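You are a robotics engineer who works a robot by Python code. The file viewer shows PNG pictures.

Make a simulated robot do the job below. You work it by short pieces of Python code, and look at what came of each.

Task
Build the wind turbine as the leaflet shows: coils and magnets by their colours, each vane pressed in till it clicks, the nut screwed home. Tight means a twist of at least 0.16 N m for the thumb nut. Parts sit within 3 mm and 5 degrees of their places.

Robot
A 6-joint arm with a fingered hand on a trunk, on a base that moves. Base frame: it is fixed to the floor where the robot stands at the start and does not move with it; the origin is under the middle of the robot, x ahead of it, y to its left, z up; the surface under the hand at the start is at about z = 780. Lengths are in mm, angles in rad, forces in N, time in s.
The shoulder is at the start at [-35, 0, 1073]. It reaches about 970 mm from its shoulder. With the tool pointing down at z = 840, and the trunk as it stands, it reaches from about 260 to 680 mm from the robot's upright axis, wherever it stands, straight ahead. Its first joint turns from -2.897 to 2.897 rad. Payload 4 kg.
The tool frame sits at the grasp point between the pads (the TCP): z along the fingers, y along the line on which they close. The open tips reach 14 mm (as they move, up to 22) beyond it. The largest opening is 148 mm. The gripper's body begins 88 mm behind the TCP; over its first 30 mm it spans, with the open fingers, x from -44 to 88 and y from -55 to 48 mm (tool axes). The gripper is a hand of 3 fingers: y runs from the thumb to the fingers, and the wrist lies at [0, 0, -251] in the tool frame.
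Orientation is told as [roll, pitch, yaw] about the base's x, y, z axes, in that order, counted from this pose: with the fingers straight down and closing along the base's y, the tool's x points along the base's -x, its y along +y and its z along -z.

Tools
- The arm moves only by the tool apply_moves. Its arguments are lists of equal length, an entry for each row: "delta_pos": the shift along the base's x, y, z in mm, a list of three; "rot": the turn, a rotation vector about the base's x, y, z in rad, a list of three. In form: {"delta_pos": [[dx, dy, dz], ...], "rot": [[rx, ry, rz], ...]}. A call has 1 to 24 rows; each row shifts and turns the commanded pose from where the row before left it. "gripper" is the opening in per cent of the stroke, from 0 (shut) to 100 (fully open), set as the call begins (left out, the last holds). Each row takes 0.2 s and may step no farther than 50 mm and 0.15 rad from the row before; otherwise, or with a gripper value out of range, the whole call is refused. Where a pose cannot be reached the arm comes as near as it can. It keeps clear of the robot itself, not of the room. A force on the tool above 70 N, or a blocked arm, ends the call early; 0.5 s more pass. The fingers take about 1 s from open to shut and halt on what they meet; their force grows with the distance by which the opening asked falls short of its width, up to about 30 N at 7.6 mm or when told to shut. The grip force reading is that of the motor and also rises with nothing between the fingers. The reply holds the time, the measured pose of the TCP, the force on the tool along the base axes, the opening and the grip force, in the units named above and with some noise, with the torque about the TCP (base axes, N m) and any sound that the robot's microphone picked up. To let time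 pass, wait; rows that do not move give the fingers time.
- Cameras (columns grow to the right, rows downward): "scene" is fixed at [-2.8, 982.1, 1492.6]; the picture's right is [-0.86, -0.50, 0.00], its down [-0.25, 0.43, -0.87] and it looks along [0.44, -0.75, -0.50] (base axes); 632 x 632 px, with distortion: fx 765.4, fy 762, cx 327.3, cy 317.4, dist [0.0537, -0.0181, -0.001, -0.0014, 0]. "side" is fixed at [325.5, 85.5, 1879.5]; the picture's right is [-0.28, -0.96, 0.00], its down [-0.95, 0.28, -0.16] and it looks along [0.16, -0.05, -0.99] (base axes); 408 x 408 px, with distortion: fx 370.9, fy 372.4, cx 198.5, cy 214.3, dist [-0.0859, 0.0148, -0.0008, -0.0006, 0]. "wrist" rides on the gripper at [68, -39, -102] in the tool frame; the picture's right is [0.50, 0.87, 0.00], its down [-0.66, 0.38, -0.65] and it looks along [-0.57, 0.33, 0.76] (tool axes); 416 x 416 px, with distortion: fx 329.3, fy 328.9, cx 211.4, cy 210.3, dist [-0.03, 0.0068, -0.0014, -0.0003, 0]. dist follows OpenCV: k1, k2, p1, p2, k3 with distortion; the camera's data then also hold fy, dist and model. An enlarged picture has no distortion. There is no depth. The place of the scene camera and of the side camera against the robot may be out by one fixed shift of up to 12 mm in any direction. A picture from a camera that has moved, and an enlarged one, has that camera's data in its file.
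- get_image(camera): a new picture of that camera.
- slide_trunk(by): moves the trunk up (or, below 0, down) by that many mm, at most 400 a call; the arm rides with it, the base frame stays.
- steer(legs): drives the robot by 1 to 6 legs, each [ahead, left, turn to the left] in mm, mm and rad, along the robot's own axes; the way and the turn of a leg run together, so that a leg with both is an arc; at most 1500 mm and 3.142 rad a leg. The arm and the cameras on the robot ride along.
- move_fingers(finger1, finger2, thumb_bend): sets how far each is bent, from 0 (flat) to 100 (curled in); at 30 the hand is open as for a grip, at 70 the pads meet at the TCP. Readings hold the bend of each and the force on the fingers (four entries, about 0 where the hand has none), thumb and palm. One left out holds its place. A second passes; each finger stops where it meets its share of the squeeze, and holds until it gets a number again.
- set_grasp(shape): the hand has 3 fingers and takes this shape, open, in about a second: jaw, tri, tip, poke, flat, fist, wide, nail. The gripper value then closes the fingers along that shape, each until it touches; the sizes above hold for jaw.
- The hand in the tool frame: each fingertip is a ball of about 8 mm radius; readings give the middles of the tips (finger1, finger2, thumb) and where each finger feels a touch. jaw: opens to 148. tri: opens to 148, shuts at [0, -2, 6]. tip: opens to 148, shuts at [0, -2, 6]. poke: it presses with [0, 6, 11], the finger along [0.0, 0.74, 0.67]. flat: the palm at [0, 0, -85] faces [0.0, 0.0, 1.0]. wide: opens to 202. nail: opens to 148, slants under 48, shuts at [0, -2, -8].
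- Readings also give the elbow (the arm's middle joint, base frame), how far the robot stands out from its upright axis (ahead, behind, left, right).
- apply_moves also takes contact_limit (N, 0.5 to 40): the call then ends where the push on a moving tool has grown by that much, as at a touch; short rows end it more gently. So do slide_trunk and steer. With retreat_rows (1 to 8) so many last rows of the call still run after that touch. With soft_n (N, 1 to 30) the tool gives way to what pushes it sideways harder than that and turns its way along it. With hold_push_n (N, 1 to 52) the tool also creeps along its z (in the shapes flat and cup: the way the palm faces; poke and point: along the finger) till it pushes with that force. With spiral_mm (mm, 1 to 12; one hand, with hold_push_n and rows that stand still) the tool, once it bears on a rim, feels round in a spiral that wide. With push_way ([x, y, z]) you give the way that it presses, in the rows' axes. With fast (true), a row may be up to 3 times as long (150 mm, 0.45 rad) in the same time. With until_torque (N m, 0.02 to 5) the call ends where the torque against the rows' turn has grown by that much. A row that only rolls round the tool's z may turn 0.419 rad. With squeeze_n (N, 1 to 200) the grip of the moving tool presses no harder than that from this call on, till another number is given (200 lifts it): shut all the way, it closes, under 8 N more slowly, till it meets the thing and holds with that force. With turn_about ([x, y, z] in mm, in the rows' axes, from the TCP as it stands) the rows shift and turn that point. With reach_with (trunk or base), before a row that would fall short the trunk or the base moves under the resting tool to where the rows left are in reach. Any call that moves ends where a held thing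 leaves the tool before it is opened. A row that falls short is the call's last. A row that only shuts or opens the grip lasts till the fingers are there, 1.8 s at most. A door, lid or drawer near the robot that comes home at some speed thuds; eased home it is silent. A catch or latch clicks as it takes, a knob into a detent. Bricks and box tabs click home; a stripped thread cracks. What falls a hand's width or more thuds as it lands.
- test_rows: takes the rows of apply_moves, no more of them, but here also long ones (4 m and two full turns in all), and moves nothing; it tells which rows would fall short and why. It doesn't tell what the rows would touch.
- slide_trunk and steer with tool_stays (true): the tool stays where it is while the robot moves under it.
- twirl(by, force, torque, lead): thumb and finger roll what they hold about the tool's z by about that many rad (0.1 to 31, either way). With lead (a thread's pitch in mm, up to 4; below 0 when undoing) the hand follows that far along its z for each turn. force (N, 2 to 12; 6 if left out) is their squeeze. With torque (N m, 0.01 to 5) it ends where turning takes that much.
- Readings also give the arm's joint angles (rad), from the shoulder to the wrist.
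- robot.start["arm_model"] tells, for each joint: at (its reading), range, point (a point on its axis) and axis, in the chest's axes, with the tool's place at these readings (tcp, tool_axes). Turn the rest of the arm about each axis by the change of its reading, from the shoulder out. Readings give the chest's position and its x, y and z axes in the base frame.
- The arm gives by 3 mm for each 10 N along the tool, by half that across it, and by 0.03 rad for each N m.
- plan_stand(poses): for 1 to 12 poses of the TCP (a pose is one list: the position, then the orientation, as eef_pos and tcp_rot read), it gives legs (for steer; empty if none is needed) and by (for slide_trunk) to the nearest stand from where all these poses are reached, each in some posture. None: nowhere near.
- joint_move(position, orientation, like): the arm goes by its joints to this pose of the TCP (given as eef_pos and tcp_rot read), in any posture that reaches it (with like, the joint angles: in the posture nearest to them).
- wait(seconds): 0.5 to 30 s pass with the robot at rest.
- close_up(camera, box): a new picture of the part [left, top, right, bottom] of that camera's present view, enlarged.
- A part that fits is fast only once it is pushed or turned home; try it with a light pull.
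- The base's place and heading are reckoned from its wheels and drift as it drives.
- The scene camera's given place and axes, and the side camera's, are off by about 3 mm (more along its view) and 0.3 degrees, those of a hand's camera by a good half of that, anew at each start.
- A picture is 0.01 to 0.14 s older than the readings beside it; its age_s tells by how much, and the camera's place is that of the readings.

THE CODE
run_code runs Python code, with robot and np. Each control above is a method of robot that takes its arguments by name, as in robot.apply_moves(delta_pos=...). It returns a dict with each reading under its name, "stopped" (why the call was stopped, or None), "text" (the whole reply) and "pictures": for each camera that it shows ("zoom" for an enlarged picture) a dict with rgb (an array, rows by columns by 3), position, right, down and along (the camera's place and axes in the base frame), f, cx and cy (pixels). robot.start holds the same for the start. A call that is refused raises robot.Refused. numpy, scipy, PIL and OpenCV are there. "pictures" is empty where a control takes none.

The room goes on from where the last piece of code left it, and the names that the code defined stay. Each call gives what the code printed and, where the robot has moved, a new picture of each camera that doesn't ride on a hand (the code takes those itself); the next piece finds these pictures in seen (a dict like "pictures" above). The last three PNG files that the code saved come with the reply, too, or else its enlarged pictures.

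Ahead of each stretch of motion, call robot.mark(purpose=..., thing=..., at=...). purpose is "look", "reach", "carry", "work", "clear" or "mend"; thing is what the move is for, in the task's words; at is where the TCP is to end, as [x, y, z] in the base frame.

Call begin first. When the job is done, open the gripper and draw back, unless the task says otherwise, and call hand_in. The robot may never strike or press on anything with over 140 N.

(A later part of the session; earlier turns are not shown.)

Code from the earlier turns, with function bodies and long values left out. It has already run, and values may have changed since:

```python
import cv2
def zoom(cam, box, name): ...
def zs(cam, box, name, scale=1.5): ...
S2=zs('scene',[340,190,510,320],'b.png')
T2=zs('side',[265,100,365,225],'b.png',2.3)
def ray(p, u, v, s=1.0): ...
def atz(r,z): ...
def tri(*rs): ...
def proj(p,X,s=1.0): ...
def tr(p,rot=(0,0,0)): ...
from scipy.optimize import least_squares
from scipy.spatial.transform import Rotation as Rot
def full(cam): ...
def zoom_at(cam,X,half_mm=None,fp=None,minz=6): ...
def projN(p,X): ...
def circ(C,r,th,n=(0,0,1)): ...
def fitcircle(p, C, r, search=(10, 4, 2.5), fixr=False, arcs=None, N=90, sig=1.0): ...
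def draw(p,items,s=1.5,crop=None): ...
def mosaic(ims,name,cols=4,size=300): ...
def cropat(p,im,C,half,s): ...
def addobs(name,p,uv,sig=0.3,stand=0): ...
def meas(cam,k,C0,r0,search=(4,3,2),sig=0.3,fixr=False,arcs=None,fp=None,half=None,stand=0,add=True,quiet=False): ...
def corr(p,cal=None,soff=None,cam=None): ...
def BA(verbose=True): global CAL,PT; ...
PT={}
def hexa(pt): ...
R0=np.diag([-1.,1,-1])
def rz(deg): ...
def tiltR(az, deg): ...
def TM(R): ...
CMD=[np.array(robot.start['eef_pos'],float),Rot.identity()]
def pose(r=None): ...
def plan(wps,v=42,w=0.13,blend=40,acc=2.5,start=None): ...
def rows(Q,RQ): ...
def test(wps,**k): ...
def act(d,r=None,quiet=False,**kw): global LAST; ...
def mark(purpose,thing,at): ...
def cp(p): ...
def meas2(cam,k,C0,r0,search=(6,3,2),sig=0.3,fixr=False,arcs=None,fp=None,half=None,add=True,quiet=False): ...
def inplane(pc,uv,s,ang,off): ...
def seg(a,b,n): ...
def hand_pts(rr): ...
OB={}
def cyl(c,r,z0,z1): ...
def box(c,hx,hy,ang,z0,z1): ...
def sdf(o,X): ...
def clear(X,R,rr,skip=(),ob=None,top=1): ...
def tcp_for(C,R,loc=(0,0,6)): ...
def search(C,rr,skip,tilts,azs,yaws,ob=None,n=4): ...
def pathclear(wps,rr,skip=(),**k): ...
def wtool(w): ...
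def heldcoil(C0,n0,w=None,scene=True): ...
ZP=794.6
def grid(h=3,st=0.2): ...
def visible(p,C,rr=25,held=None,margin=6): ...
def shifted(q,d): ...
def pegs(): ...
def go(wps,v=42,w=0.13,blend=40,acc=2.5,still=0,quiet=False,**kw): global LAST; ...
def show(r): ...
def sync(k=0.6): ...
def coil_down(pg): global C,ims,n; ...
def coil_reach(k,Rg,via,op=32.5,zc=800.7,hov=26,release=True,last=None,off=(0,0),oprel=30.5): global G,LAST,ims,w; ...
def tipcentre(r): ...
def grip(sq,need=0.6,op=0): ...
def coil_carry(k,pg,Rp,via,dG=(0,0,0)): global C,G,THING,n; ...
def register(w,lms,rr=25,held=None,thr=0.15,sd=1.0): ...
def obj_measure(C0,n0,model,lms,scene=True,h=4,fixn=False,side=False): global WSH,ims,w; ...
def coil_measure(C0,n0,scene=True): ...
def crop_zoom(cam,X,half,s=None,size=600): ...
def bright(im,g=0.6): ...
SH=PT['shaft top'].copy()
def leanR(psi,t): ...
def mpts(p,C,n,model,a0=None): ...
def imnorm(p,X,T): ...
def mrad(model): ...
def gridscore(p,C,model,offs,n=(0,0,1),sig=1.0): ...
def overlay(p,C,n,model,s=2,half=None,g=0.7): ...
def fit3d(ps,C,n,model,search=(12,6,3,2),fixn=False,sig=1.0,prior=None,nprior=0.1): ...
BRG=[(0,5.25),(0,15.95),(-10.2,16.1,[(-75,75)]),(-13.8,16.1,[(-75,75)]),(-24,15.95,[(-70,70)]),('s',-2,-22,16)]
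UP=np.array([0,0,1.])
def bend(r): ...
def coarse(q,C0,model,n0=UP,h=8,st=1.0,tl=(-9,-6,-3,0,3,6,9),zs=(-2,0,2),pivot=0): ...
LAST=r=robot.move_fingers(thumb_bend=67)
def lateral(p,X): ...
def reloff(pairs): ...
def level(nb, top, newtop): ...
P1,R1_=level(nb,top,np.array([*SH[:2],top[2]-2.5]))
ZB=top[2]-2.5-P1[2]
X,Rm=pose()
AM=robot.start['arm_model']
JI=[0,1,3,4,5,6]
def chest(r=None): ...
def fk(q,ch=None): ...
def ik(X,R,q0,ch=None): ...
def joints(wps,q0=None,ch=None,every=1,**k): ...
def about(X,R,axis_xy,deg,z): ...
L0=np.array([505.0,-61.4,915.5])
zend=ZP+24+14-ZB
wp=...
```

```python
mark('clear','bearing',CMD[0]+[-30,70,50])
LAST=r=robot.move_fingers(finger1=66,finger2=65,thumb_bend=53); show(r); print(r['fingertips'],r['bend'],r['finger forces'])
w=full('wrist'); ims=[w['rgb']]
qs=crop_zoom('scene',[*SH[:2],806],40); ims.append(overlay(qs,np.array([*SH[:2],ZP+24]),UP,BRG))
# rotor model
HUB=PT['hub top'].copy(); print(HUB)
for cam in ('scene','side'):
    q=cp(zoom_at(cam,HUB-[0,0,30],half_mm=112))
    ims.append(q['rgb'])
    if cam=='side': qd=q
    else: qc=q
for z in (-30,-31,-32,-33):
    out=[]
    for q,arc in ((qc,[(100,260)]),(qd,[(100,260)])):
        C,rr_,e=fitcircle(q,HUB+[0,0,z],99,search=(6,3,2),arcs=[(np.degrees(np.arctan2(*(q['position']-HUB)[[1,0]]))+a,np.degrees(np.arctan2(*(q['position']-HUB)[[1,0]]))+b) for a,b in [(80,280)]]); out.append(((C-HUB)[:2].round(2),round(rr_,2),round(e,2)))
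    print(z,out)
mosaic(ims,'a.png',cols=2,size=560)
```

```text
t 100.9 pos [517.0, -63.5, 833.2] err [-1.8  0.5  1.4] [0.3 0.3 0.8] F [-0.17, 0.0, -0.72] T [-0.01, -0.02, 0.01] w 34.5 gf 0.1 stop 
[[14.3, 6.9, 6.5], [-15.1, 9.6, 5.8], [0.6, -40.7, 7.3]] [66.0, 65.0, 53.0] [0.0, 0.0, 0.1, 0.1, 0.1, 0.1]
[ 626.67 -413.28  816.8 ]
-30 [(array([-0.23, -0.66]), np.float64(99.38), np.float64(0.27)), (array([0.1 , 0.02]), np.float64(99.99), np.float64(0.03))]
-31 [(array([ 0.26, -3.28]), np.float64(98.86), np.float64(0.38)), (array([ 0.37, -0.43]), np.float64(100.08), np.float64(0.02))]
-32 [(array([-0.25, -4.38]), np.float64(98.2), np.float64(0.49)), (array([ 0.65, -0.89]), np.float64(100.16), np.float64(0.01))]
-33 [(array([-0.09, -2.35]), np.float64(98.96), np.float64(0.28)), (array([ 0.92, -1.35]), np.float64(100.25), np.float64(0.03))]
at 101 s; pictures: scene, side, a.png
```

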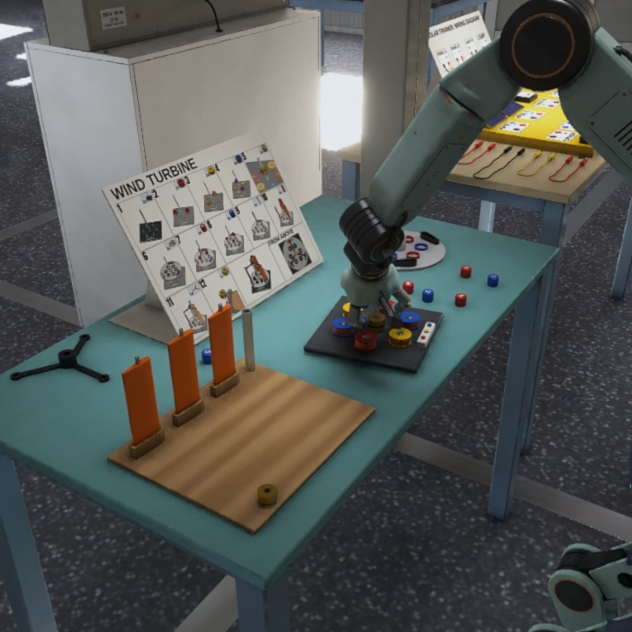

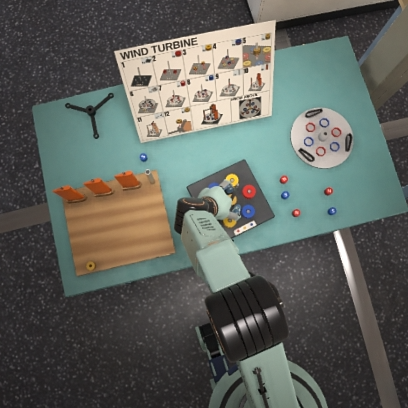

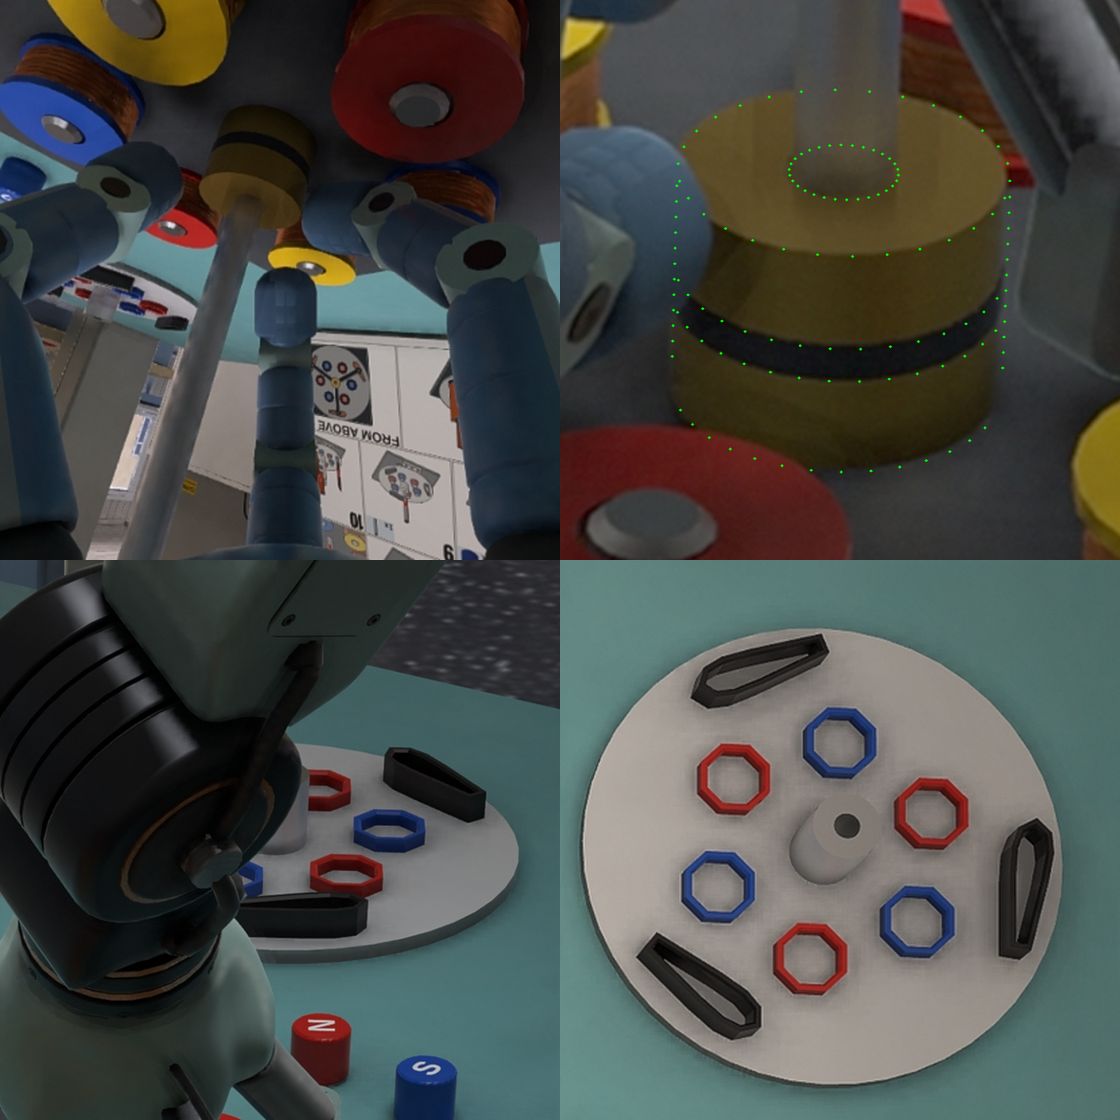

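```python
C,rr_,e=fitcircle(cp(zoom_at('side',HUB,half_mm=20)),HUB,14,search=(5,3,2)); print('hub',C-HUB,rr_,e)
PK=[]
for k in ['b1','r1','b2','r2','b3','r3']:
    ua,ub={'b1':((256,381),(536,176)),'r1':((206,427),(431,212)),'b2':((282,472),(415,318)),'r2':((408,468),(506,390)),'b3':((453,420),(612,354)),'r3':((376,378),(627,246))}[k]
    X,e=tri(ray(cp(S2),*ua,1.5),ray(cp(T2),*ub,2.3)); d=X-HUB; PK.append(X); print(k,d,np.hypot(*d[:2]).round(1),np.degrees(np.arctan2(d[1],d[0])).round(1))
def topview(q,C,z,half,ang=0,size=600):
    # the level plane at height z, seen from above; picture's right = azimuth ang-90, up = azimuth ang
    a=np.radians(ang); up=np.array([np.cos(a),np.sin(a),0]); rt=np.array([np.sin(a),-np.cos(a),0]); t=(np.arange(size)+.5-size/2)*2*half/size
    X=np.array([C[0],C[1],z])+t[None,:,None]*rt-t[:,None,None]*up; uv=projN(q,X).astype(np.float32)
    return cv2.remap(q['rgb'],uv[...,0],uv[...,1],cv2.INTER_CUBIC)
def gridlines(im,half,step=10):
    im=im.copy(); n=im.shape[0]
    for t in np.arange(-(half//step)*step,half+.1,step):
        u=int(round(n/2+t*n/2/half-.5)); ov=im.copy(); cv2.line(ov,(u,0),(u,n),(0,255,255),1); cv2.line(ov,(0,u),(n,u),(0,255,255),1); al=.6 if t==0 else .25; im=cv2.addWeighted(ov,al,im,1-al,0)
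    return im
ims=[]
for a in (2,122,242):
    c=HUB+82*np.array([np.cos(np.radians(a)),np.sin(np.radians(a)),0]); q=cp(zoom_at('side',c-[0,0,20],half_mm=45))
    ims.append(gridlines(bright(topview(q,c,HUB[2]-30+14,40,a),.5),40))
c=HUB+82*np.array([np.cos(np.radians(122)),np.sin(np.radians(122)),0])
ims.append(bright(S2['rgb'][200:400,150:350],.5))
mosaic(ims,'a.png',cols=2,size=600)
```

```text
hub [0.1  0.04 0.  ] 13.94542272498813 0.1438705834435015
b1 [ 42.36 -20.54 -23.37] 47.1 -25.9
r1 [ 39.86  27.23 -23.64] 48.3 34.3
b2 [ -2.9   48.65 -23.84] 48.7 93.4
r2 [-43.28  22.64 -23.35] 48.8 152.4
b3 [-40.73 -24.79 -22.95] 47.7 -148.7
r3 [  2.45 -47.02 -23.49] 47.1 -87.0
at 101 s; pictures: a.png
```

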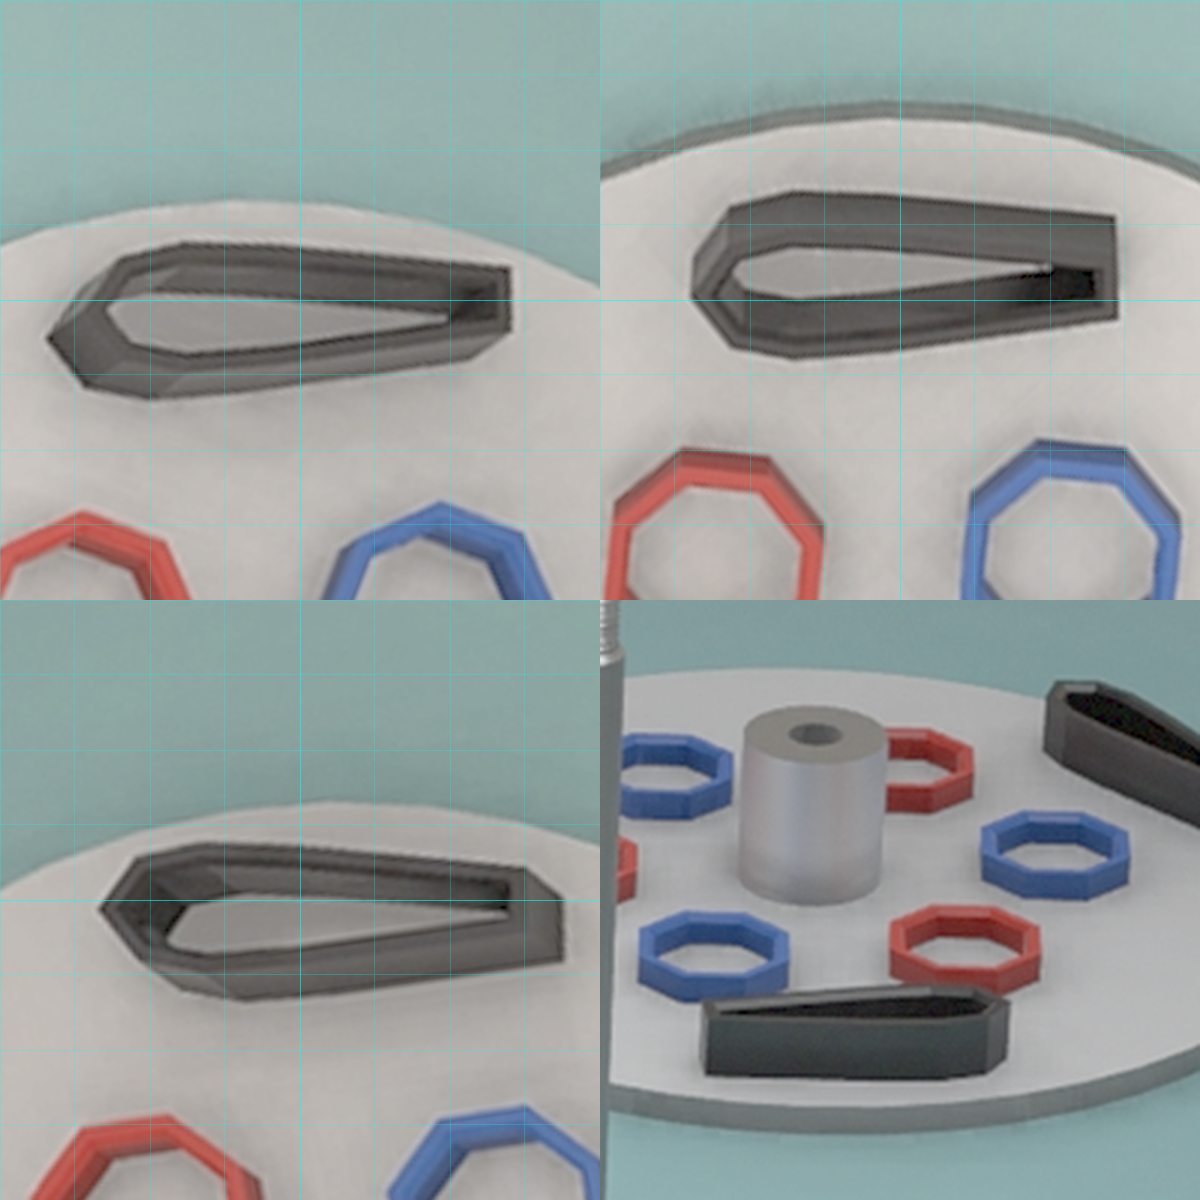

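```python
def rotor_obs(c,zt,ang,pre='r'):
    o={pre+'disc':cyl(c,100,zt-6,zt),pre+'hub':cyl(c,14,zt,zt+30)}
    for k in range(6):
        a=np.radians(ang+30+60*k); o[pre+f'p{k}']=cyl(np.array(c[:2])+48*np.array([np.cos(a),np.sin(a)]),14,zt,zt+7)
    for k in range(3):
        a=np.radians(ang+120*k); o[pre+f's{k}']=box(np.array(c[:2])+82*np.array([np.cos(a),np.sin(a)]),8,28.5,ang+120*k,zt,zt+14)
    return o
OB.update(rotor_obs(HUB,HUB[2]-30,3.2)); OB['brg']=cyl(SH,16,790,819)
PT['N3']=atz(ray(cp(S2),675,700,1.5),801.2)
for k in ['N1','N2','N3','S1','S2','S3']: OB[k]=cyl(PT[k],10,780,801.5)
for psi in (-75,-67,-60,-50,-40,-30):
    R=leanR(psi,33); Gx=tcp_for(HUB-[0,0,11],R,(0,-13.5,6)); q,e=ik(Gx,R,[.5,.9,0,1.1,-.5,.8,0]); 
    print(psi,clear(Gx,R,[18,18,45],['rhub'],top=3),q,round(e,1))
Rr=leanR(-60,33); Gr=tcp_for(HUB-[0,0,11],Rr,(0,-13.5,6))
qn,_=ik(Gr,Rr,[.5,.9,0,1.1,-.5,.8,0])
Rp=leanR(-53,33); save=CMD[:]; CMD[:]=[Gr,Rr]
Hs=tcp_for([*SH[:2],SH[2]+8+25],Rp,(0,-11,6))
joints([(Gr+[0,0,60],None),(Hs+[20,-130,10],Rp),(Hs,Rp,1),(np.array([*Hs[:2],850]),Rp)],q0=qn,every=2)
CMD[:]=save
```

```text
-75 [(-0.5, 'rp0', 'tip1'), (2.0, 'rdisc', 'tip1'), (3.7, 'rp1', 'tip1')] [ 0.41  1.12  0.    0.77 -0.54  0.81 -0.33] 0.0
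-67 [(-0.7, 'rp1', 'tip1'), (2.0, 'rdisc', 'tip1'), (2.7, 'rp0', 'tip1')] [ 0.42  1.06  0.    0.91 -0.53  0.66 -0.44] 0.0
-60 [(-2.5, 'rp1', 'tip1'), (2.0, 'rdisc', 'tip1'), (3.8, 'rp3', 'tip3')] [ 0.44  1.02  0.    1.   -0.5   0.55 -0.57] 0.0
-50 [(-3.4, 'rp1', 'tip1'), (2.0, 'rdisc', 'tip1'), (3.9, 'rp3', 'tip3')] [ 0.47  0.97  0.    1.09 -0.38  0.42 -0.84] 0.0
-40 [(-3.5, 'rp1', 'tip1'), (2.0, 'rdisc', 'tip1'), (4.9, 'rp3', 'tip3')] [ 0.51  0.95  0.    1.15 -0.12  0.33 -1.25] 0.0
-30 [(-3.5, 'rp1', 'tip1'), (2.0, 'rdisc', 'tip1'), (4.9, 'rs1', 'f1')] [ 0.54  0.94  0.    1.18  0.27  0.31 -1.79] 0.0
[[ 0.44  1.02  1.   -0.5   0.55 -0.57  0.  ]
 [ 0.44  0.96  1.01 -0.47  0.59 -0.61  0.  ]
 [ 0.41  0.76  1.22 -0.49  0.58 -0.58  0.  ]
 [ 0.35  0.56  1.45 -0.54  0.57 -0.51  0.  ]
 [ 0.27  0.38  1.61 -0.57  0.61 -0.47  0.  ]
 [ 0.17  0.23  1.72 -0.59  0.68 -0.4   0.  ]
 [-0.01  0.18  1.8  -0.7   0.75 -0.18  0.  ]
 [-0.1   0.23  1.86 -0.81  0.73  0.03  0.  ]
 [-0.1   0.37  1.92 -1.01  0.6   0.28  0.  ]
 [-0.1   0.49  1.94 -1.2   0.54  0.51  0.  ]
 [-0.1   0.51  1.94 -1.23  0.53  0.54  0.  ]]
at 101 s; pictures: none, as the robot has not moved
```

```python
Rr=leanR(-71,33); Gr=tcp_for(HUB-[0,0,10.2],Rr,(0,-13.5,6)); print(clear(Gr,Rr,[18,18,45],['rhub'],top=3))
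def jsim(qa,qb,rr,n=30,skip=()):
    out=[];Xs=[]
    for t in np.linspace(0,1,n):
        p,M=fk(qa+(qb-qa)*t); Xs.append(p); out.append(clear(p,Rot.from_matrix(M@R0),rr,skip)+(round(t,2),))
    return min(out),np.array(Xs)
sync(0.7); az=np.radians(113); u=np.array([np.cos(az),np.sin(az),0])
RR=[16,17,41]
for A in [CMD[0]+75*u+[0,0,50],np.array([430,0,890.]),np.array([415,-40,900.]),np.array([405,-75,900.])]:
    wp=[(CMD[0]+20*u+[0,0,16],None,10),(CMD[0]+52*u+[0,0,40],None,20),(A,None)]
    Q,RQ=plan(wp); q=np.array(LAST['joint angles'])
    for i in range(len(Q)): q,e=ik(Q[i],RQ[i],q)
    pathclear(wp,RR,['brg'])
    for B in [Gr+[0,0,70],np.array([480,-280,900.]),np.array([420,-190,900.])]:
        qb,_=ik(B,Rr,qn); c,Xs=jsim(q,qb,RR); print(A,q[JI],'->',B,qb[JI],c,Xs[:,2].min().round())
```

```text
[(1.5, 'rp0', 'tip1'), (1.8, 'rp1', 'tip1'), (2.8, 'rdisc', 'tip1')]
clearance (2.7, 'cF', 'f1', 0)
[488.23   5.4  882.78] [-0.27  0.46  1.9   2.17 -0.76 -2.5 ] -> [ 638.37 -405.79  881.63] [ 0.42  0.98  0.86 -0.49  0.81 -0.45] (-30.7, 'leaf', 'f2', np.float64(0.62)) 869.0
[488.23   5.4  882.78] [-0.27  0.46  1.9   2.17 -0.76 -2.5 ] -> [ 480. -280.  900.] [ 0.32  0.45  1.85 -0.94  0.5   0.17] (-4.7, 'shaft', 'f3', np.float64(0.66)) 877.0
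[488.23   5.4  882.78] [-0.27  0.46  1.9   2.17 -0.76 -2.5 ] -> [ 420. -190.  900.] [ 0.15  0.31  2.13 -1.13  0.54  0.52] (-9.1, 'shaft', 'f2', np.float64(0.76)) 869.0
clearance (2.8, 'cF', 'f1', 0)
[430.   0. 890.] [-0.3   0.35  2.11  2.1  -0.72 -2.37] -> [ 638.37 -405.79  881.63] [ 0.42  0.98  0.86 -0.49  0.81 -0.45] (-10.4, 'leaf', 'f2', np.float64(0.66)) 868.0
[430.   0. 890.] [-0.3   0.35  2.11  2.1  -0.72 -2.37] -> [ 480. -280.  900.] [ 0.32  0.45  1.85 -0.94  0.5   0.17] (-13.7, 'shaft', 'f1', np.float64(0.79)) 876.0
[430.   0. 890.] [-0.3   0.35  2.11  2.1  -0.72 -2.37] -> [ 420. -190.  900.] [ 0.15  0.31  2.13 -1.13  0.54  0.52] (8.6, 'shaft', 'f2', np.float64(0.76)) 869.0
clearance (2.6, 'cF', 'f1', 0)
[415. -40. 900.] [-0.21  0.28  2.19  2.05 -0.67 -2.4 ] -> [ 638.37 -405.79  881.63] [ 0.42  0.98  0.86 -0.49  0.81 -0.45] (1.1, 'leaf', 'f2', np.float64(0.66)) 871.0
[415. -40. 900.] [-0.21  0.28  2.19  2.05 -0.67 -2.4 ] -> [ 480. -280.  900.] [ 0.32  0.45  1.85 -0.94  0.5   0.17] (-11.7, 'shaft', 'f3', np.float64(0.55)) 878.0
[415. -40. 900.] [-0.21  0.28  2.19  2.05 -0.67 -2.4 ] -> [ 420. -190.  900.] [ 0.15  0.31  2.13 -1.13  0.54  0.52] (12.0, 'shaft', 'f2', np.float64(0.72)) 871.0
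clearance (2.7, 'cF', 'f1', 0)
[405. -75. 900.] [-0.13  0.25  2.24  1.98 -0.61 -2.4 ] -> [ 638.37 -405.79  881.63] [ 0.42  0.98  0.86 -0.49  0.81 -0.45] (-12.0, 'shaft', 'f2', np.float64(0.1)) 871.0
[405. -75. 900.] [-0.13  0.25  2.24  1.98 -0.61 -2.4 ] -> [ 480. -280.  900.] [ 0.32  0.45  1.85 -0.94  0.5   0.17] (-13.0, 'shaft', 'f2', np.float64(0.24)) 878.0
[405. -75. 900.] [-0.13  0.25  2.24  1.98 -0.61 -2.4 ] -> [ 420. -190.  900.] [ 0.15  0.31  2.13 -1.13  0.54  0.52] (-7.1, 'shaft', 'f2', np.float64(0.21)) 871.0
at 101 s; pictures: none, as the robot has not moved
```

```python
def ikpos(X,q0,wr):
    q=np.array(q0,float); q[4:7]=wr
    def res(x):
        qq=q.copy(); qq[[0,1,3]]=x; return fk(qq)[0]-X
    q[[0,1,3]]=least_squares(res,q[[0,1,3]]).x; return q
wp=[(CMD[0]+20*u+[0,0,16],None,10),(CMD[0]+56*u+[0,0,42],None,25),(np.array([415,-10,900.]),None,50),(np.array([415,-190,905.]),None,70),(Gr+[-40,40,75],None,30),(Gr+[0,0,36],None)]
Q,RQ=plan(wp,v=38); N=len(Q)-1; i0=4; i1=N-2
q=np.array(LAST['joint angles']); qs_=[]
for i in range(i0+1): q,e=ik(Q[i],RQ[i],q); qs_.append(q)
qe,_=ik(Q[i1],Rr,qn); Rs=[RQ[i] for i in range(i0+1)]
for i in range(i0+1,N+1):
    if i>=i1: Rs.append(Rr); continue
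    t=(i-i0)/(i1-i0); q=ikpos(Q[i],q,qs_[-1][4:7]+(qe[4:7]-qs_[-1][4:7])*t); Rs.append(Rot.from_matrix(fk(q)[1]@R0)); print(i,Q[i],q[JI],clear(Q[i],Rs[-1],RR))
RQ=Rot.concatenate(Rs); d,r=rows(Q,RQ); print(N,np.linalg.norm(r,axis=1).round(2))
print(robot.test_rows(delta_pos=d,rot=r)['text'])
```

```text
5 [430.94 -16.25 895.18] [-0.25  0.29  2.19  1.93 -0.62 -2.3 ] (56.4, 'shaft', 'f2')
6 [415.24 -46.34 900.93] [-0.16  0.22  2.31  1.74 -0.51 -2.15] (57.8, 'shaft', 'f2')
7 [415.   -82.26 902.01] [-0.04  0.19  2.35  1.55 -0.41 -2.  ] (61.5, 'shaft', 'f2')
8 [ 415.   -118.18  903.  ] [ 0.09  0.18  2.36  1.36 -0.31 -1.85] (73.8, 'cD', 'tip1')
9 [ 418.22 -153.9   903.59] [ 0.22  0.19  2.34  1.16 -0.21 -1.7 ] (76.6, 'cD', 'tip1')
10 [ 429.14 -188.05  903.15] [ 0.33  0.23  2.27  0.97 -0.1  -1.55] (82.0, 'shaft', 'f1')
11 [ 447.72 -218.67  901.65] [ 0.41  0.28  2.17  0.78 -0.   -1.4 ] (72.3, 'N3', 'tip3')
12 [ 472.19 -244.82  899.27] [ 0.46  0.35  2.04  0.59  0.1  -1.25] (69.2, 'N3', 'tip3')
13 [ 498.06 -269.63  896.68] [ 0.48  0.42  1.89  0.4   0.2  -1.1 ] (76.4, 'S1', 'tip3')
14 [ 523.93 -294.43  894.09] [ 0.49  0.5   1.74  0.21  0.31 -0.95] (79.1, 'N1', 'tip1')
15 [ 549.8  -319.24  891.5 ] [ 0.49  0.59  1.57  0.02  0.41 -0.8 ] (78.4, 'rs1', 'tip3')
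16 [ 575.68 -344.04  888.9 ] [ 0.47  0.68  1.39 -0.17  0.51 -0.65] (69.0, 'rs1', 'tip3')
17 [ 600.75 -368.33  881.1 ] [ 0.44  0.79  1.21 -0.37  0.62 -0.5 ] (61.4, 'rhub', 'tip2')
20 [0.   0.   0.   0.   0.1  0.07 0.08 0.08 0.07 0.06 0.04 0.04 0.04 0.05 0.07 0.09 0.11 0.13 0.   0.  ]
every row is in reach
fingertips at the last pose, as now bent (base frame): [[644.0, -396.0, 836.0], [653.0, -418.0, 852.0], [603.0, -422.0, 843.0]]
at 101 s; pictures: scene, side
```

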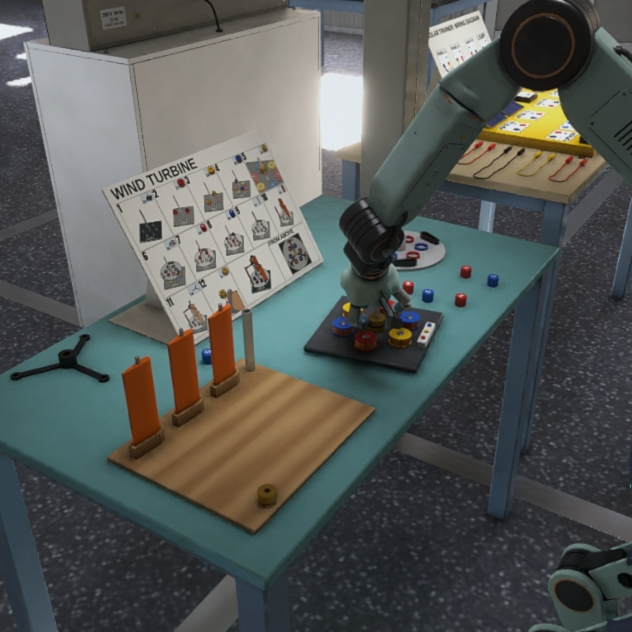

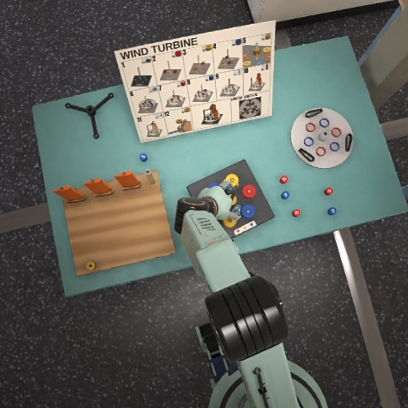

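```python
mark('clear','bearing',Q[3]); robot.apply_moves(delta_pos=d[:3],rot=r[:3]) if False else None
mark('reach','rotor',Gr)
LAST=robot.apply_moves(delta_pos=d,rot=r); CMD[:]=[Q[-1],RQ[-1]]; show(LAST); print(LAST['joint angles'],LAST['fingertips'])
HUBM=[(0,5.15),(0,13.95),('s',-2,-26,14),(-30,14,[(-70,70)])]
w=full('wrist'); ims=[w['rgb']]
q=cp(zoom_at('wrist',HUB-[0,0,12],half_mm=32,fp=cp(w))); sc,C1,n1=coarse(q,HUB,HUBM,h=4,tl=(0,),st=.5)
Ch,nh,e=fit3d([q],C1,UP,HUBM,search=(8,4,2),fixn=True); X,M=wtool(w); print(Ch-HUB,e,'in tool after 36 mm',M.T@(Ch-[0,0,10.2]+[0,0,36]-X))
ims.append(crop_zoom('scene',HUB+[0,0,20],110)['rgb']); mosaic(ims,'a.png',cols=3,size=420)
```

```text
t 105.3 pos [639.6, -406.9, 848.5] err [ 1.2 -1.1  0.9] [ 0.2 -0.1  0.3] F [0.4, -0.3, -0.7] T [-0.03, -0.02, -0.02] w 34.7 gf 0.0 stop 
[0.421, 1.028, 0.0, 0.848, -0.501, 0.77, -0.435] [[14.6, 8.7, 5.8], [-15.1, 9.6, 5.8], [0.6, -40.7, 7.3]]
[ 0.49 -1.46  0.24] 0.06406484431287451 in tool after 36 mm [ -0.77 -14.11   7.62]
at 105 s; pictures: scene, side, a.png
```

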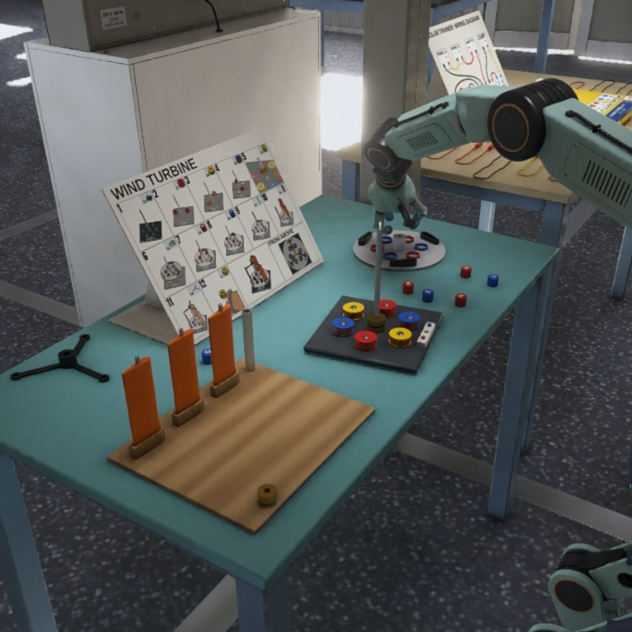

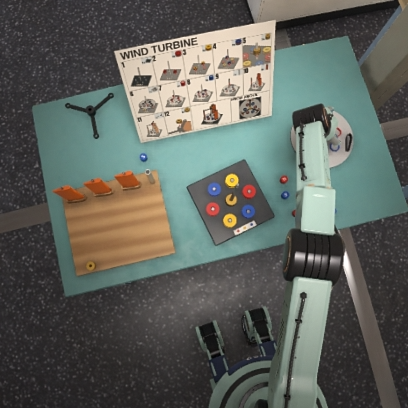

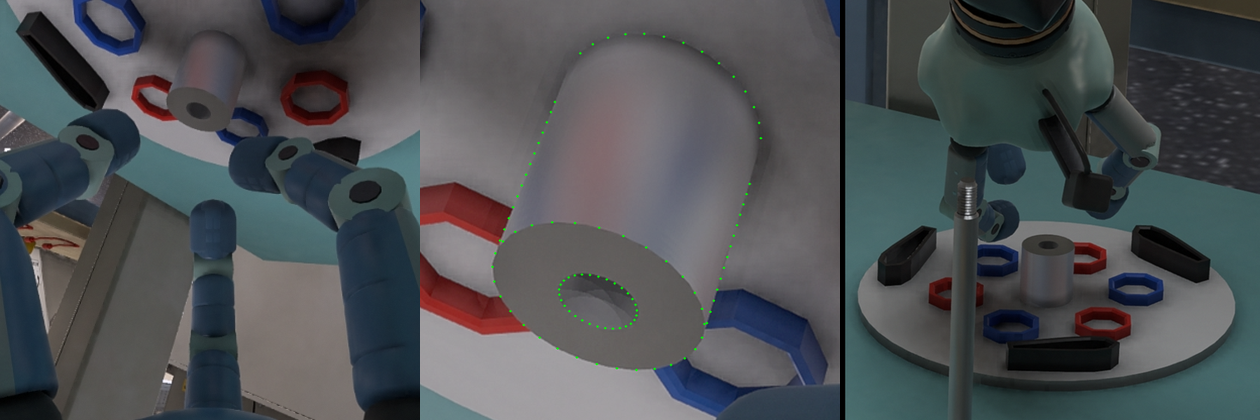

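```python
r=go([(CMD[0]+[0,0,-37.2],None)],contact_limit=4,acc=1.2,squeeze_n=30)
LAST=r=robot.move_fingers(finger1=72.5,finger2=72.5,thumb_bend=70); show(r); print(r['fingertips'],r['bend'],r['finger forces'],r.get('touch'))
w=full('wrist'); ims=[w['rgb']]
q=cp(zoom_at('wrist',HUB-[0,0,12],half_mm=34,fp=cp(w))); sc,C1,n1=coarse(q,HUB,HUBM,h=7,tl=(-3,0,3),st=1)
Ch,nh,e=fit3d([q],C1,n1,HUBM,search=(10,6,3,2)); X,M=wtool(w); print(Ch-HUB,np.degrees(nh[:2]),e,'in tool',M.T@(Ch-10.2*nh-X))
ims.append(bright(crop_zoom('scene',HUB,55)['rgb'])); mosaic(ims,'a.png',cols=3,size=420)
```

```text
t 107.2 pos [639.1, -406.1, 811.8] err [ 0.7 -0.3  1.4] [ 0.2 -0.2  0.5] F [-0.2, 0.1, -0.5] T [0.01, 0.03, 0.02] w 34.7 gf 0.0 stop 
t 108.4 pos [639.2, -405.8, 812.4] err [ 0.8 -0.   2. ] [0.2 0.  0.3] F [-0.35, 0.73, 1.53] T [-0.09, 0.24, -0.07] w 23.9 gf 19.0 stop 
[[5.4, 4.0, 6.4], [-6.2, 4.9, 5.5], [0.5, -32.9, 15.3]] [70.0, 70.0, 67.0] [12.2, 11.8, 0.1, 0.0, 14.7, 0.0] [[5.0, 0.0, 9.9], [-4.3, 1.3, 5.4], [0.0, -27.8, 14.8]]
[ 2.3  -1.59  0.35] [0.05 0.04] 0.04756719109418029 in tool [ -2.36 -12.78   8.74]
at 108 s; pictures: scene, side, a.png
```

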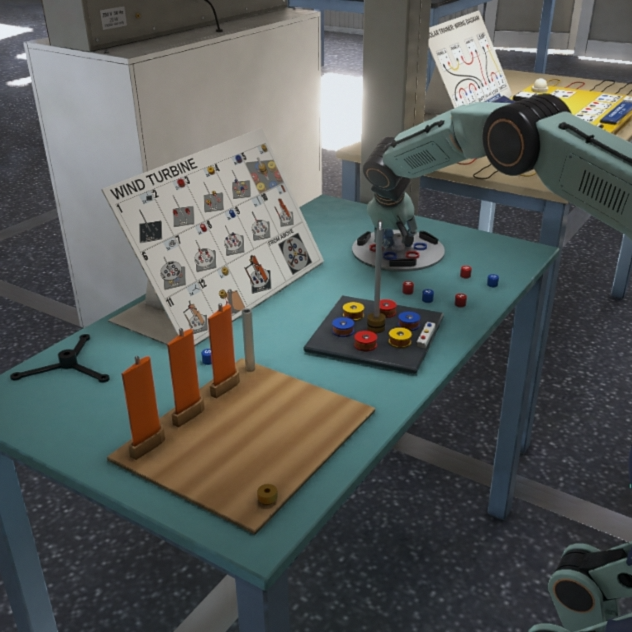

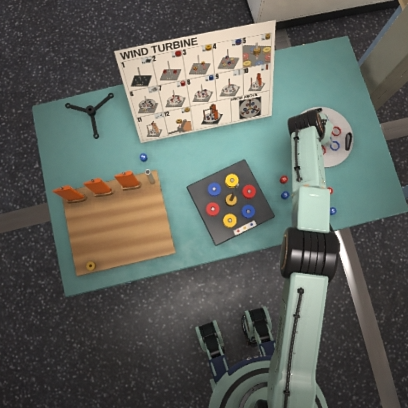

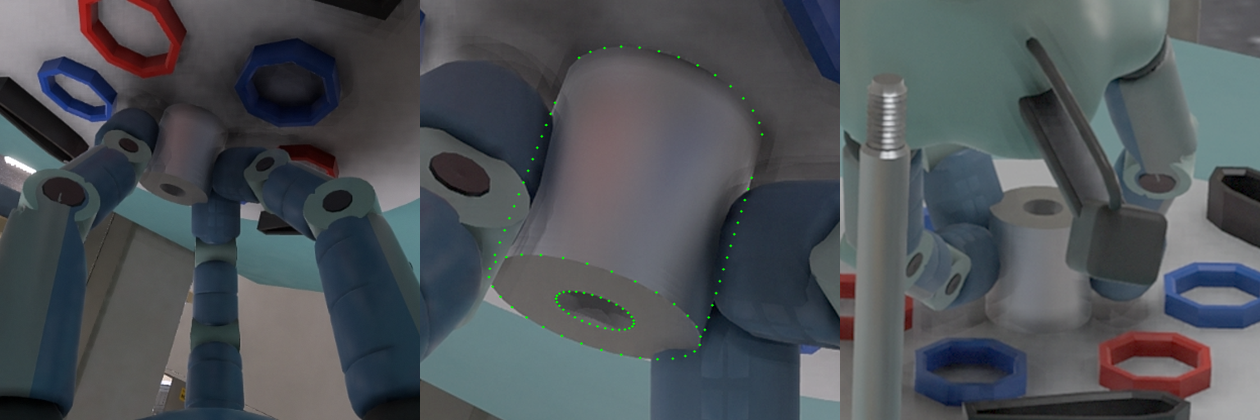

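```python
for k in list(OB):
    if k[0]=='r': del OB[k]
mark('carry','rotor',[*SH[:2],850])
r=go([(CMD[0]+[0,0,40],None)],acc=2,still=2); print(r['fingertips'],r['bend'],r['finger forces'],r.get('touch'))
ROTM=[(0,5.15),(0,13.95),(-30,100,[(85,275)]),(-36,100,[(-70,70)])]
def rotor_pose(C0,n0,tl=(-8,-4,0,4,8),cams=('scene','side')):
    global w,ims
    w=full('wrist'); ims=[w['rgb']]
    q=cp(zoom_at('wrist',C0-[0,0,12],half_mm=36,fp=cp(w))); sc,C1,n1=coarse(q,C0,HUBM,n0,h=5,tl=tl,st=1,pivot=12)
    Ch,nh,e=fit3d([q],C1,n1,HUBM,search=(10,6,3,2)); X,M=wtool(w); print('wrist',Ch,np.degrees(nh[:2]),round(e,2),'in tool',M.T@(Ch-10.2*nh-X))
    ps=[cp(zoom_at(c,Ch-30*nh,half_mm=112)) for c in cams]
    C2,n2,e=fit3d(ps,Ch,nh,ROTM,search=(24,12,6,3,2)); print('fixed',C2,np.degrees(n2[:2]),round(e,2))
    mosaic(ims,'a.png',cols=2,size=560)
    return Ch,nh,C2,n2
Ch,nh,C2,n2=rotor_pose(Ch+[0,0,39],UP)
```

```text
t 109.5 pos [639.4, -406.0, 851.7] err [ 1.  -0.2  1.3] [ 0.3 -0.2  0.4] F [-0.19, 0.49, -2.08] T [0.01, -0.03, -0.03] w 23.7 gf 20.3 stop 
[[6.4, 2.1, 3.8], [-6.2, 2.3, 3.9], [-0.8, -33.7, 15.5]] [71.0, 71.0, 67.0] [10.2, 12.8, 0.0, 0.0, 16.1, 0.0] [[4.2, -0.9, 9.5], [-4.0, -2.1, 4.2], [-0.3, -30.2, 10.0]]
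wrist [ 627.01 -416.47  855.17] [-8.89  2.75] 0.08 in tool [ -2.26 -14.8    9.12]
fixed [ 626.39 -414.88  855.38] [-9.01  2.58] 0.08
at 110 s; pictures: scene, side, a.png
```

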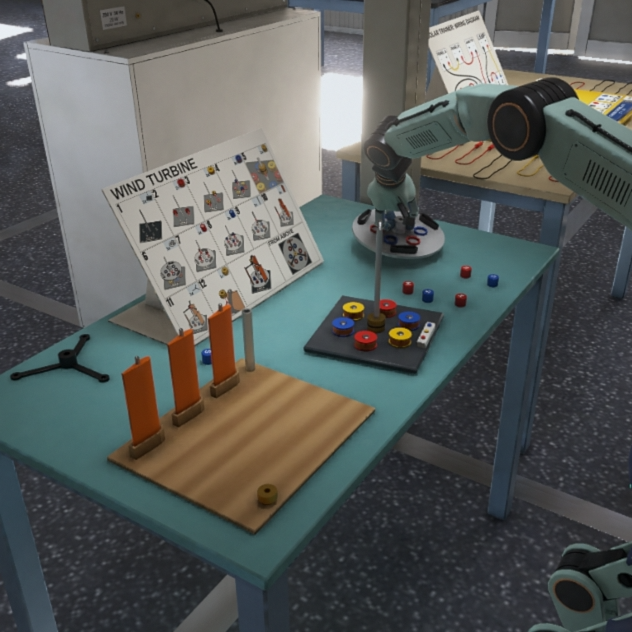

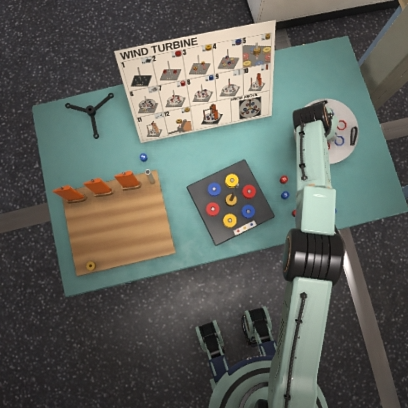

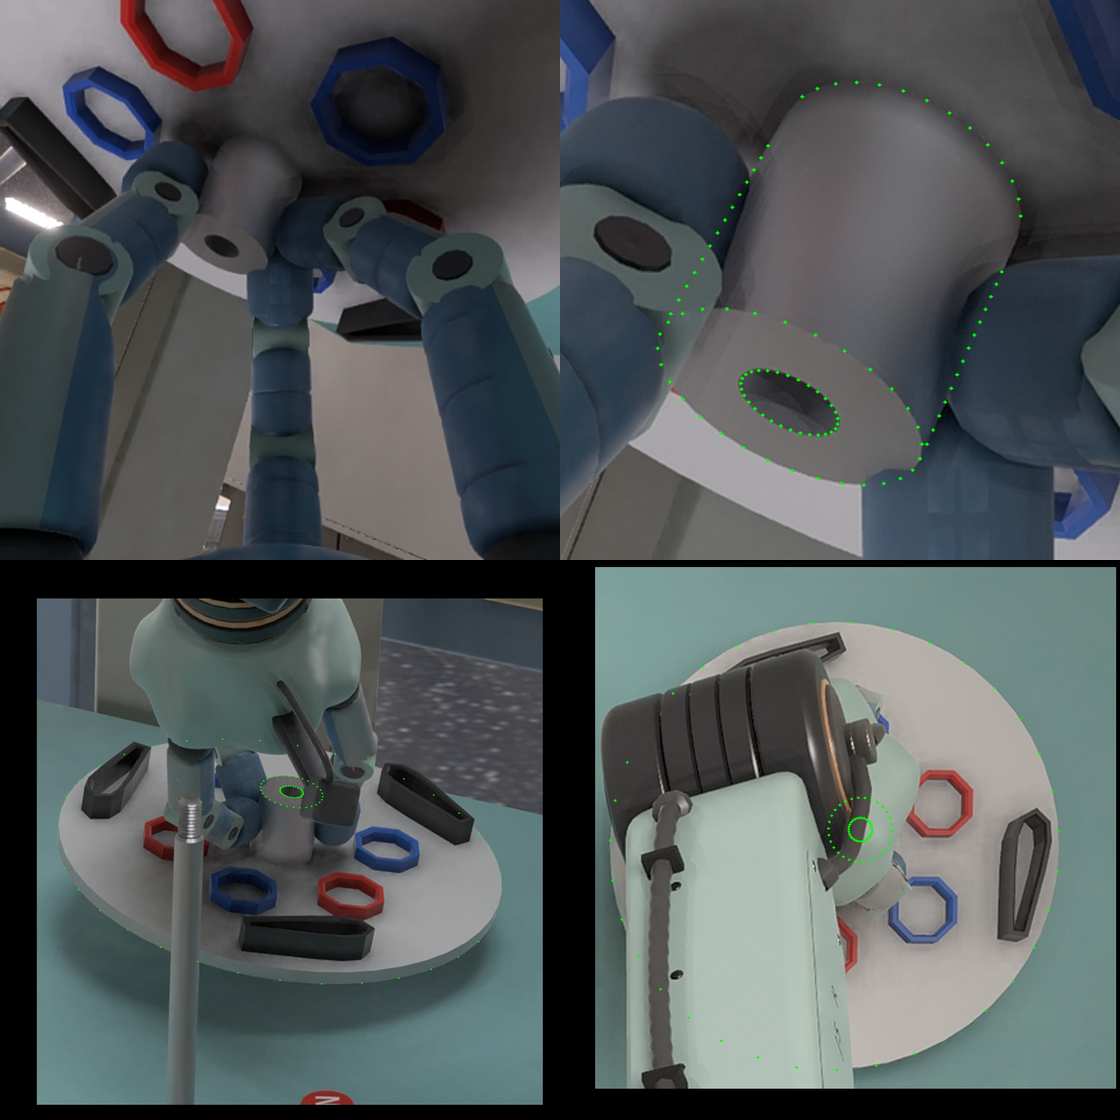

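```python
sync(0.6)
top=C2.copy(); P_,R_=level(n2,top,top); Rp=rz(6.4)*R_; H=np.array([*SH[:2],SH[2]+9+36])+rz(6.4).apply(P_-top)
print(H,np.degrees(Rp.as_euler('xyz')))
fin=H-[0,0,H[2]]+[0,0,ZP+24+36+(P_-top)[2]]; print('final',fin,clear(fin,Rp,[8,8,33],['brg'],top=3))
wp=[(CMD[0]+[-25,35,90],R_,60),(H+[25,-150,14],Rp,60),(H+[2,-18,12],Rp,12),(H,Rp)]
J=joints(wp+[(fin,Rp)],every=3,v=36)
if test(wp,v=36) and pathclear(wp,[8,8,33])>10:
    r=go(wp,v=36,acc=3,still=3); print(r['fingertips'],r['bend'],r['finger forces'])
    Ch,nh,C2,n2=rotor_pose(np.array([*SH[:2],SH[2]+45]),UP,tl=(-4,0,4)); print('bottom',C2-36*n2-SH)
```

```text
[ 520.39  -64.15 1041.6 ] [ -8.44 -27.18 -60.12]
final [520.39 -64.15 848.9 ] [(1.8, 'shaft', 'body'), (20.2, 'cF', 'f1'), (22.3, 'cA', 'tip1')]
[[ 0.42  1.02  0.86 -0.51  0.77 -0.43  0.  ]
 [ 0.4   0.93  0.86 -0.45  0.95 -0.52  0.  ]
 [ 0.33  0.69  1.1  -0.46  1.02 -0.52  0.  ]
 [ 0.22  0.45  1.35 -0.49  1.02 -0.46  0.  ]
 [ 0.04  0.33  1.5  -0.54  1.08 -0.28  0.  ]
 [-0.11  0.34  1.6  -0.59  1.06 -0.08  0.  ]
 [-0.1   0.49  1.69 -0.69  0.87  0.09  0.  ]
 [-0.1   0.6   1.7  -0.77  0.78  0.2   0.  ]]
16 rows: every row is in reach
clearance (24.2, 'shaft', 'tip1', 13)
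t 113.7 pos [520.9, -63.6, 1041.0] err [ 0.5  0.6 -0.6] [ 0.1 -0.1 -0. ] F [0.1, -0.19, -2.78] T [0.04, -0.03, 0.04] w 23.8 gf 16.4 stop 
[[3.3, 2.8, 2.9], [-7.0, 2.0, 4.0], [-0.2, -32.5, 14.6]] [72.0, 71.0, 68.0] [8.4, 8.8, 0.0, 0.0, 15.9, 0.1]
wrist [ 508.86  -75.98 1045.86] [-5.82  5.06] 0.07 in tool [ -3.08 -13.9    9.98]
fixed [ 508.23  -74.57 1045.74] [-5.79  4.82] 0.09
bottom [ 2.2  -3.    7.76]
at 114 s; pictures: scene, side, a.png
```

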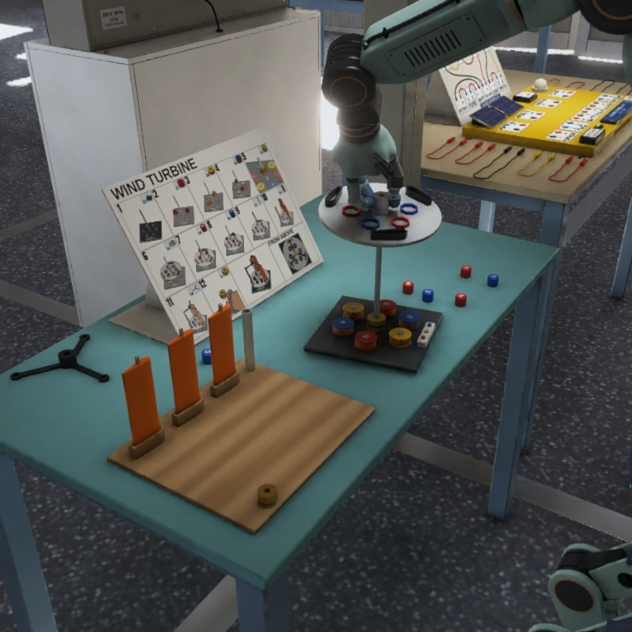

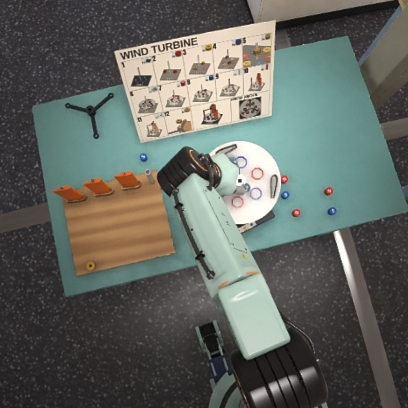

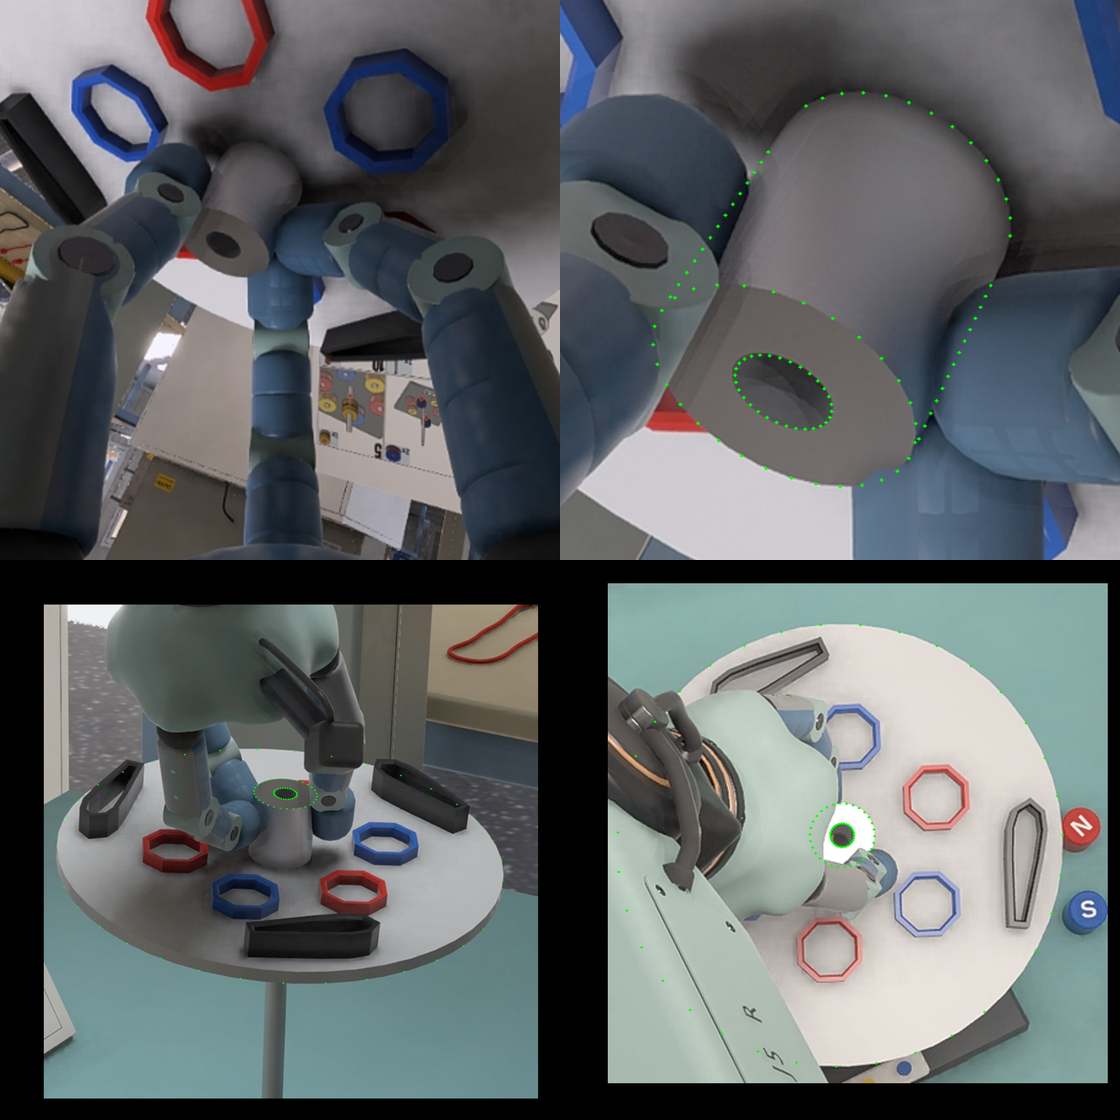

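```python
print('axis in tool',np.degrees(np.arctan2((TM(CMD[1]).T@n2)[:2],-(TM(CMD[1]).T@n2)[2])))
sync(0.5); Rkeep=CMD[1]
P_,R_=level(n2,C2,np.array([*SH[:2],SH[2]+5+36]))
r=go([(P_,R_)],w=.05,acc=1.5,still=1); print(r['fingertips'],r['bend'],r['finger forces'])
Ch,nh,C2,n2=rotor_pose(np.array([*SH[:2],SH[2]+41]),UP,tl=(-4,0,4)); print('bottom',C2-36*n2-SH)
print('axis in tool',np.degrees(np.arctan2((TM(CMD[1]).T@n2)[:2],-(TM(CMD[1]).T@n2)[2])))
```

```text
axis in tool [-20.43 -11.23]
t 115.3 pos [522.2, -63.5, 1038.8] err [0.6 0.  0.3] [-0.3  0.  -0. ] F [0.4, -0.1, -1.9] T [0.04, -0.03, 0.0] w 23.2 gf 10.3 stop 
[[4.7, 5.0, 4.6], [-5.4, 5.0, 3.8], [0.3, -30.7, 15.2]] [71.0, 71.0, 68.0] [4.8, 5.5, 0.1, 0.0, 9.5, 0.0]
wrist [ 511.54  -73.89 1042.39] [0.19 4.91] 0.08 in tool [ -2.32 -13.15  11.17]
fixed [ 511.46  -73.   1042.4 ] [-0.    4.29] 0.08
bottom [ 1.79 -1.09  4.2 ]
axis in tool [-16.52  -8.87]
at 115 s; pictures: scene, side, a.png
```

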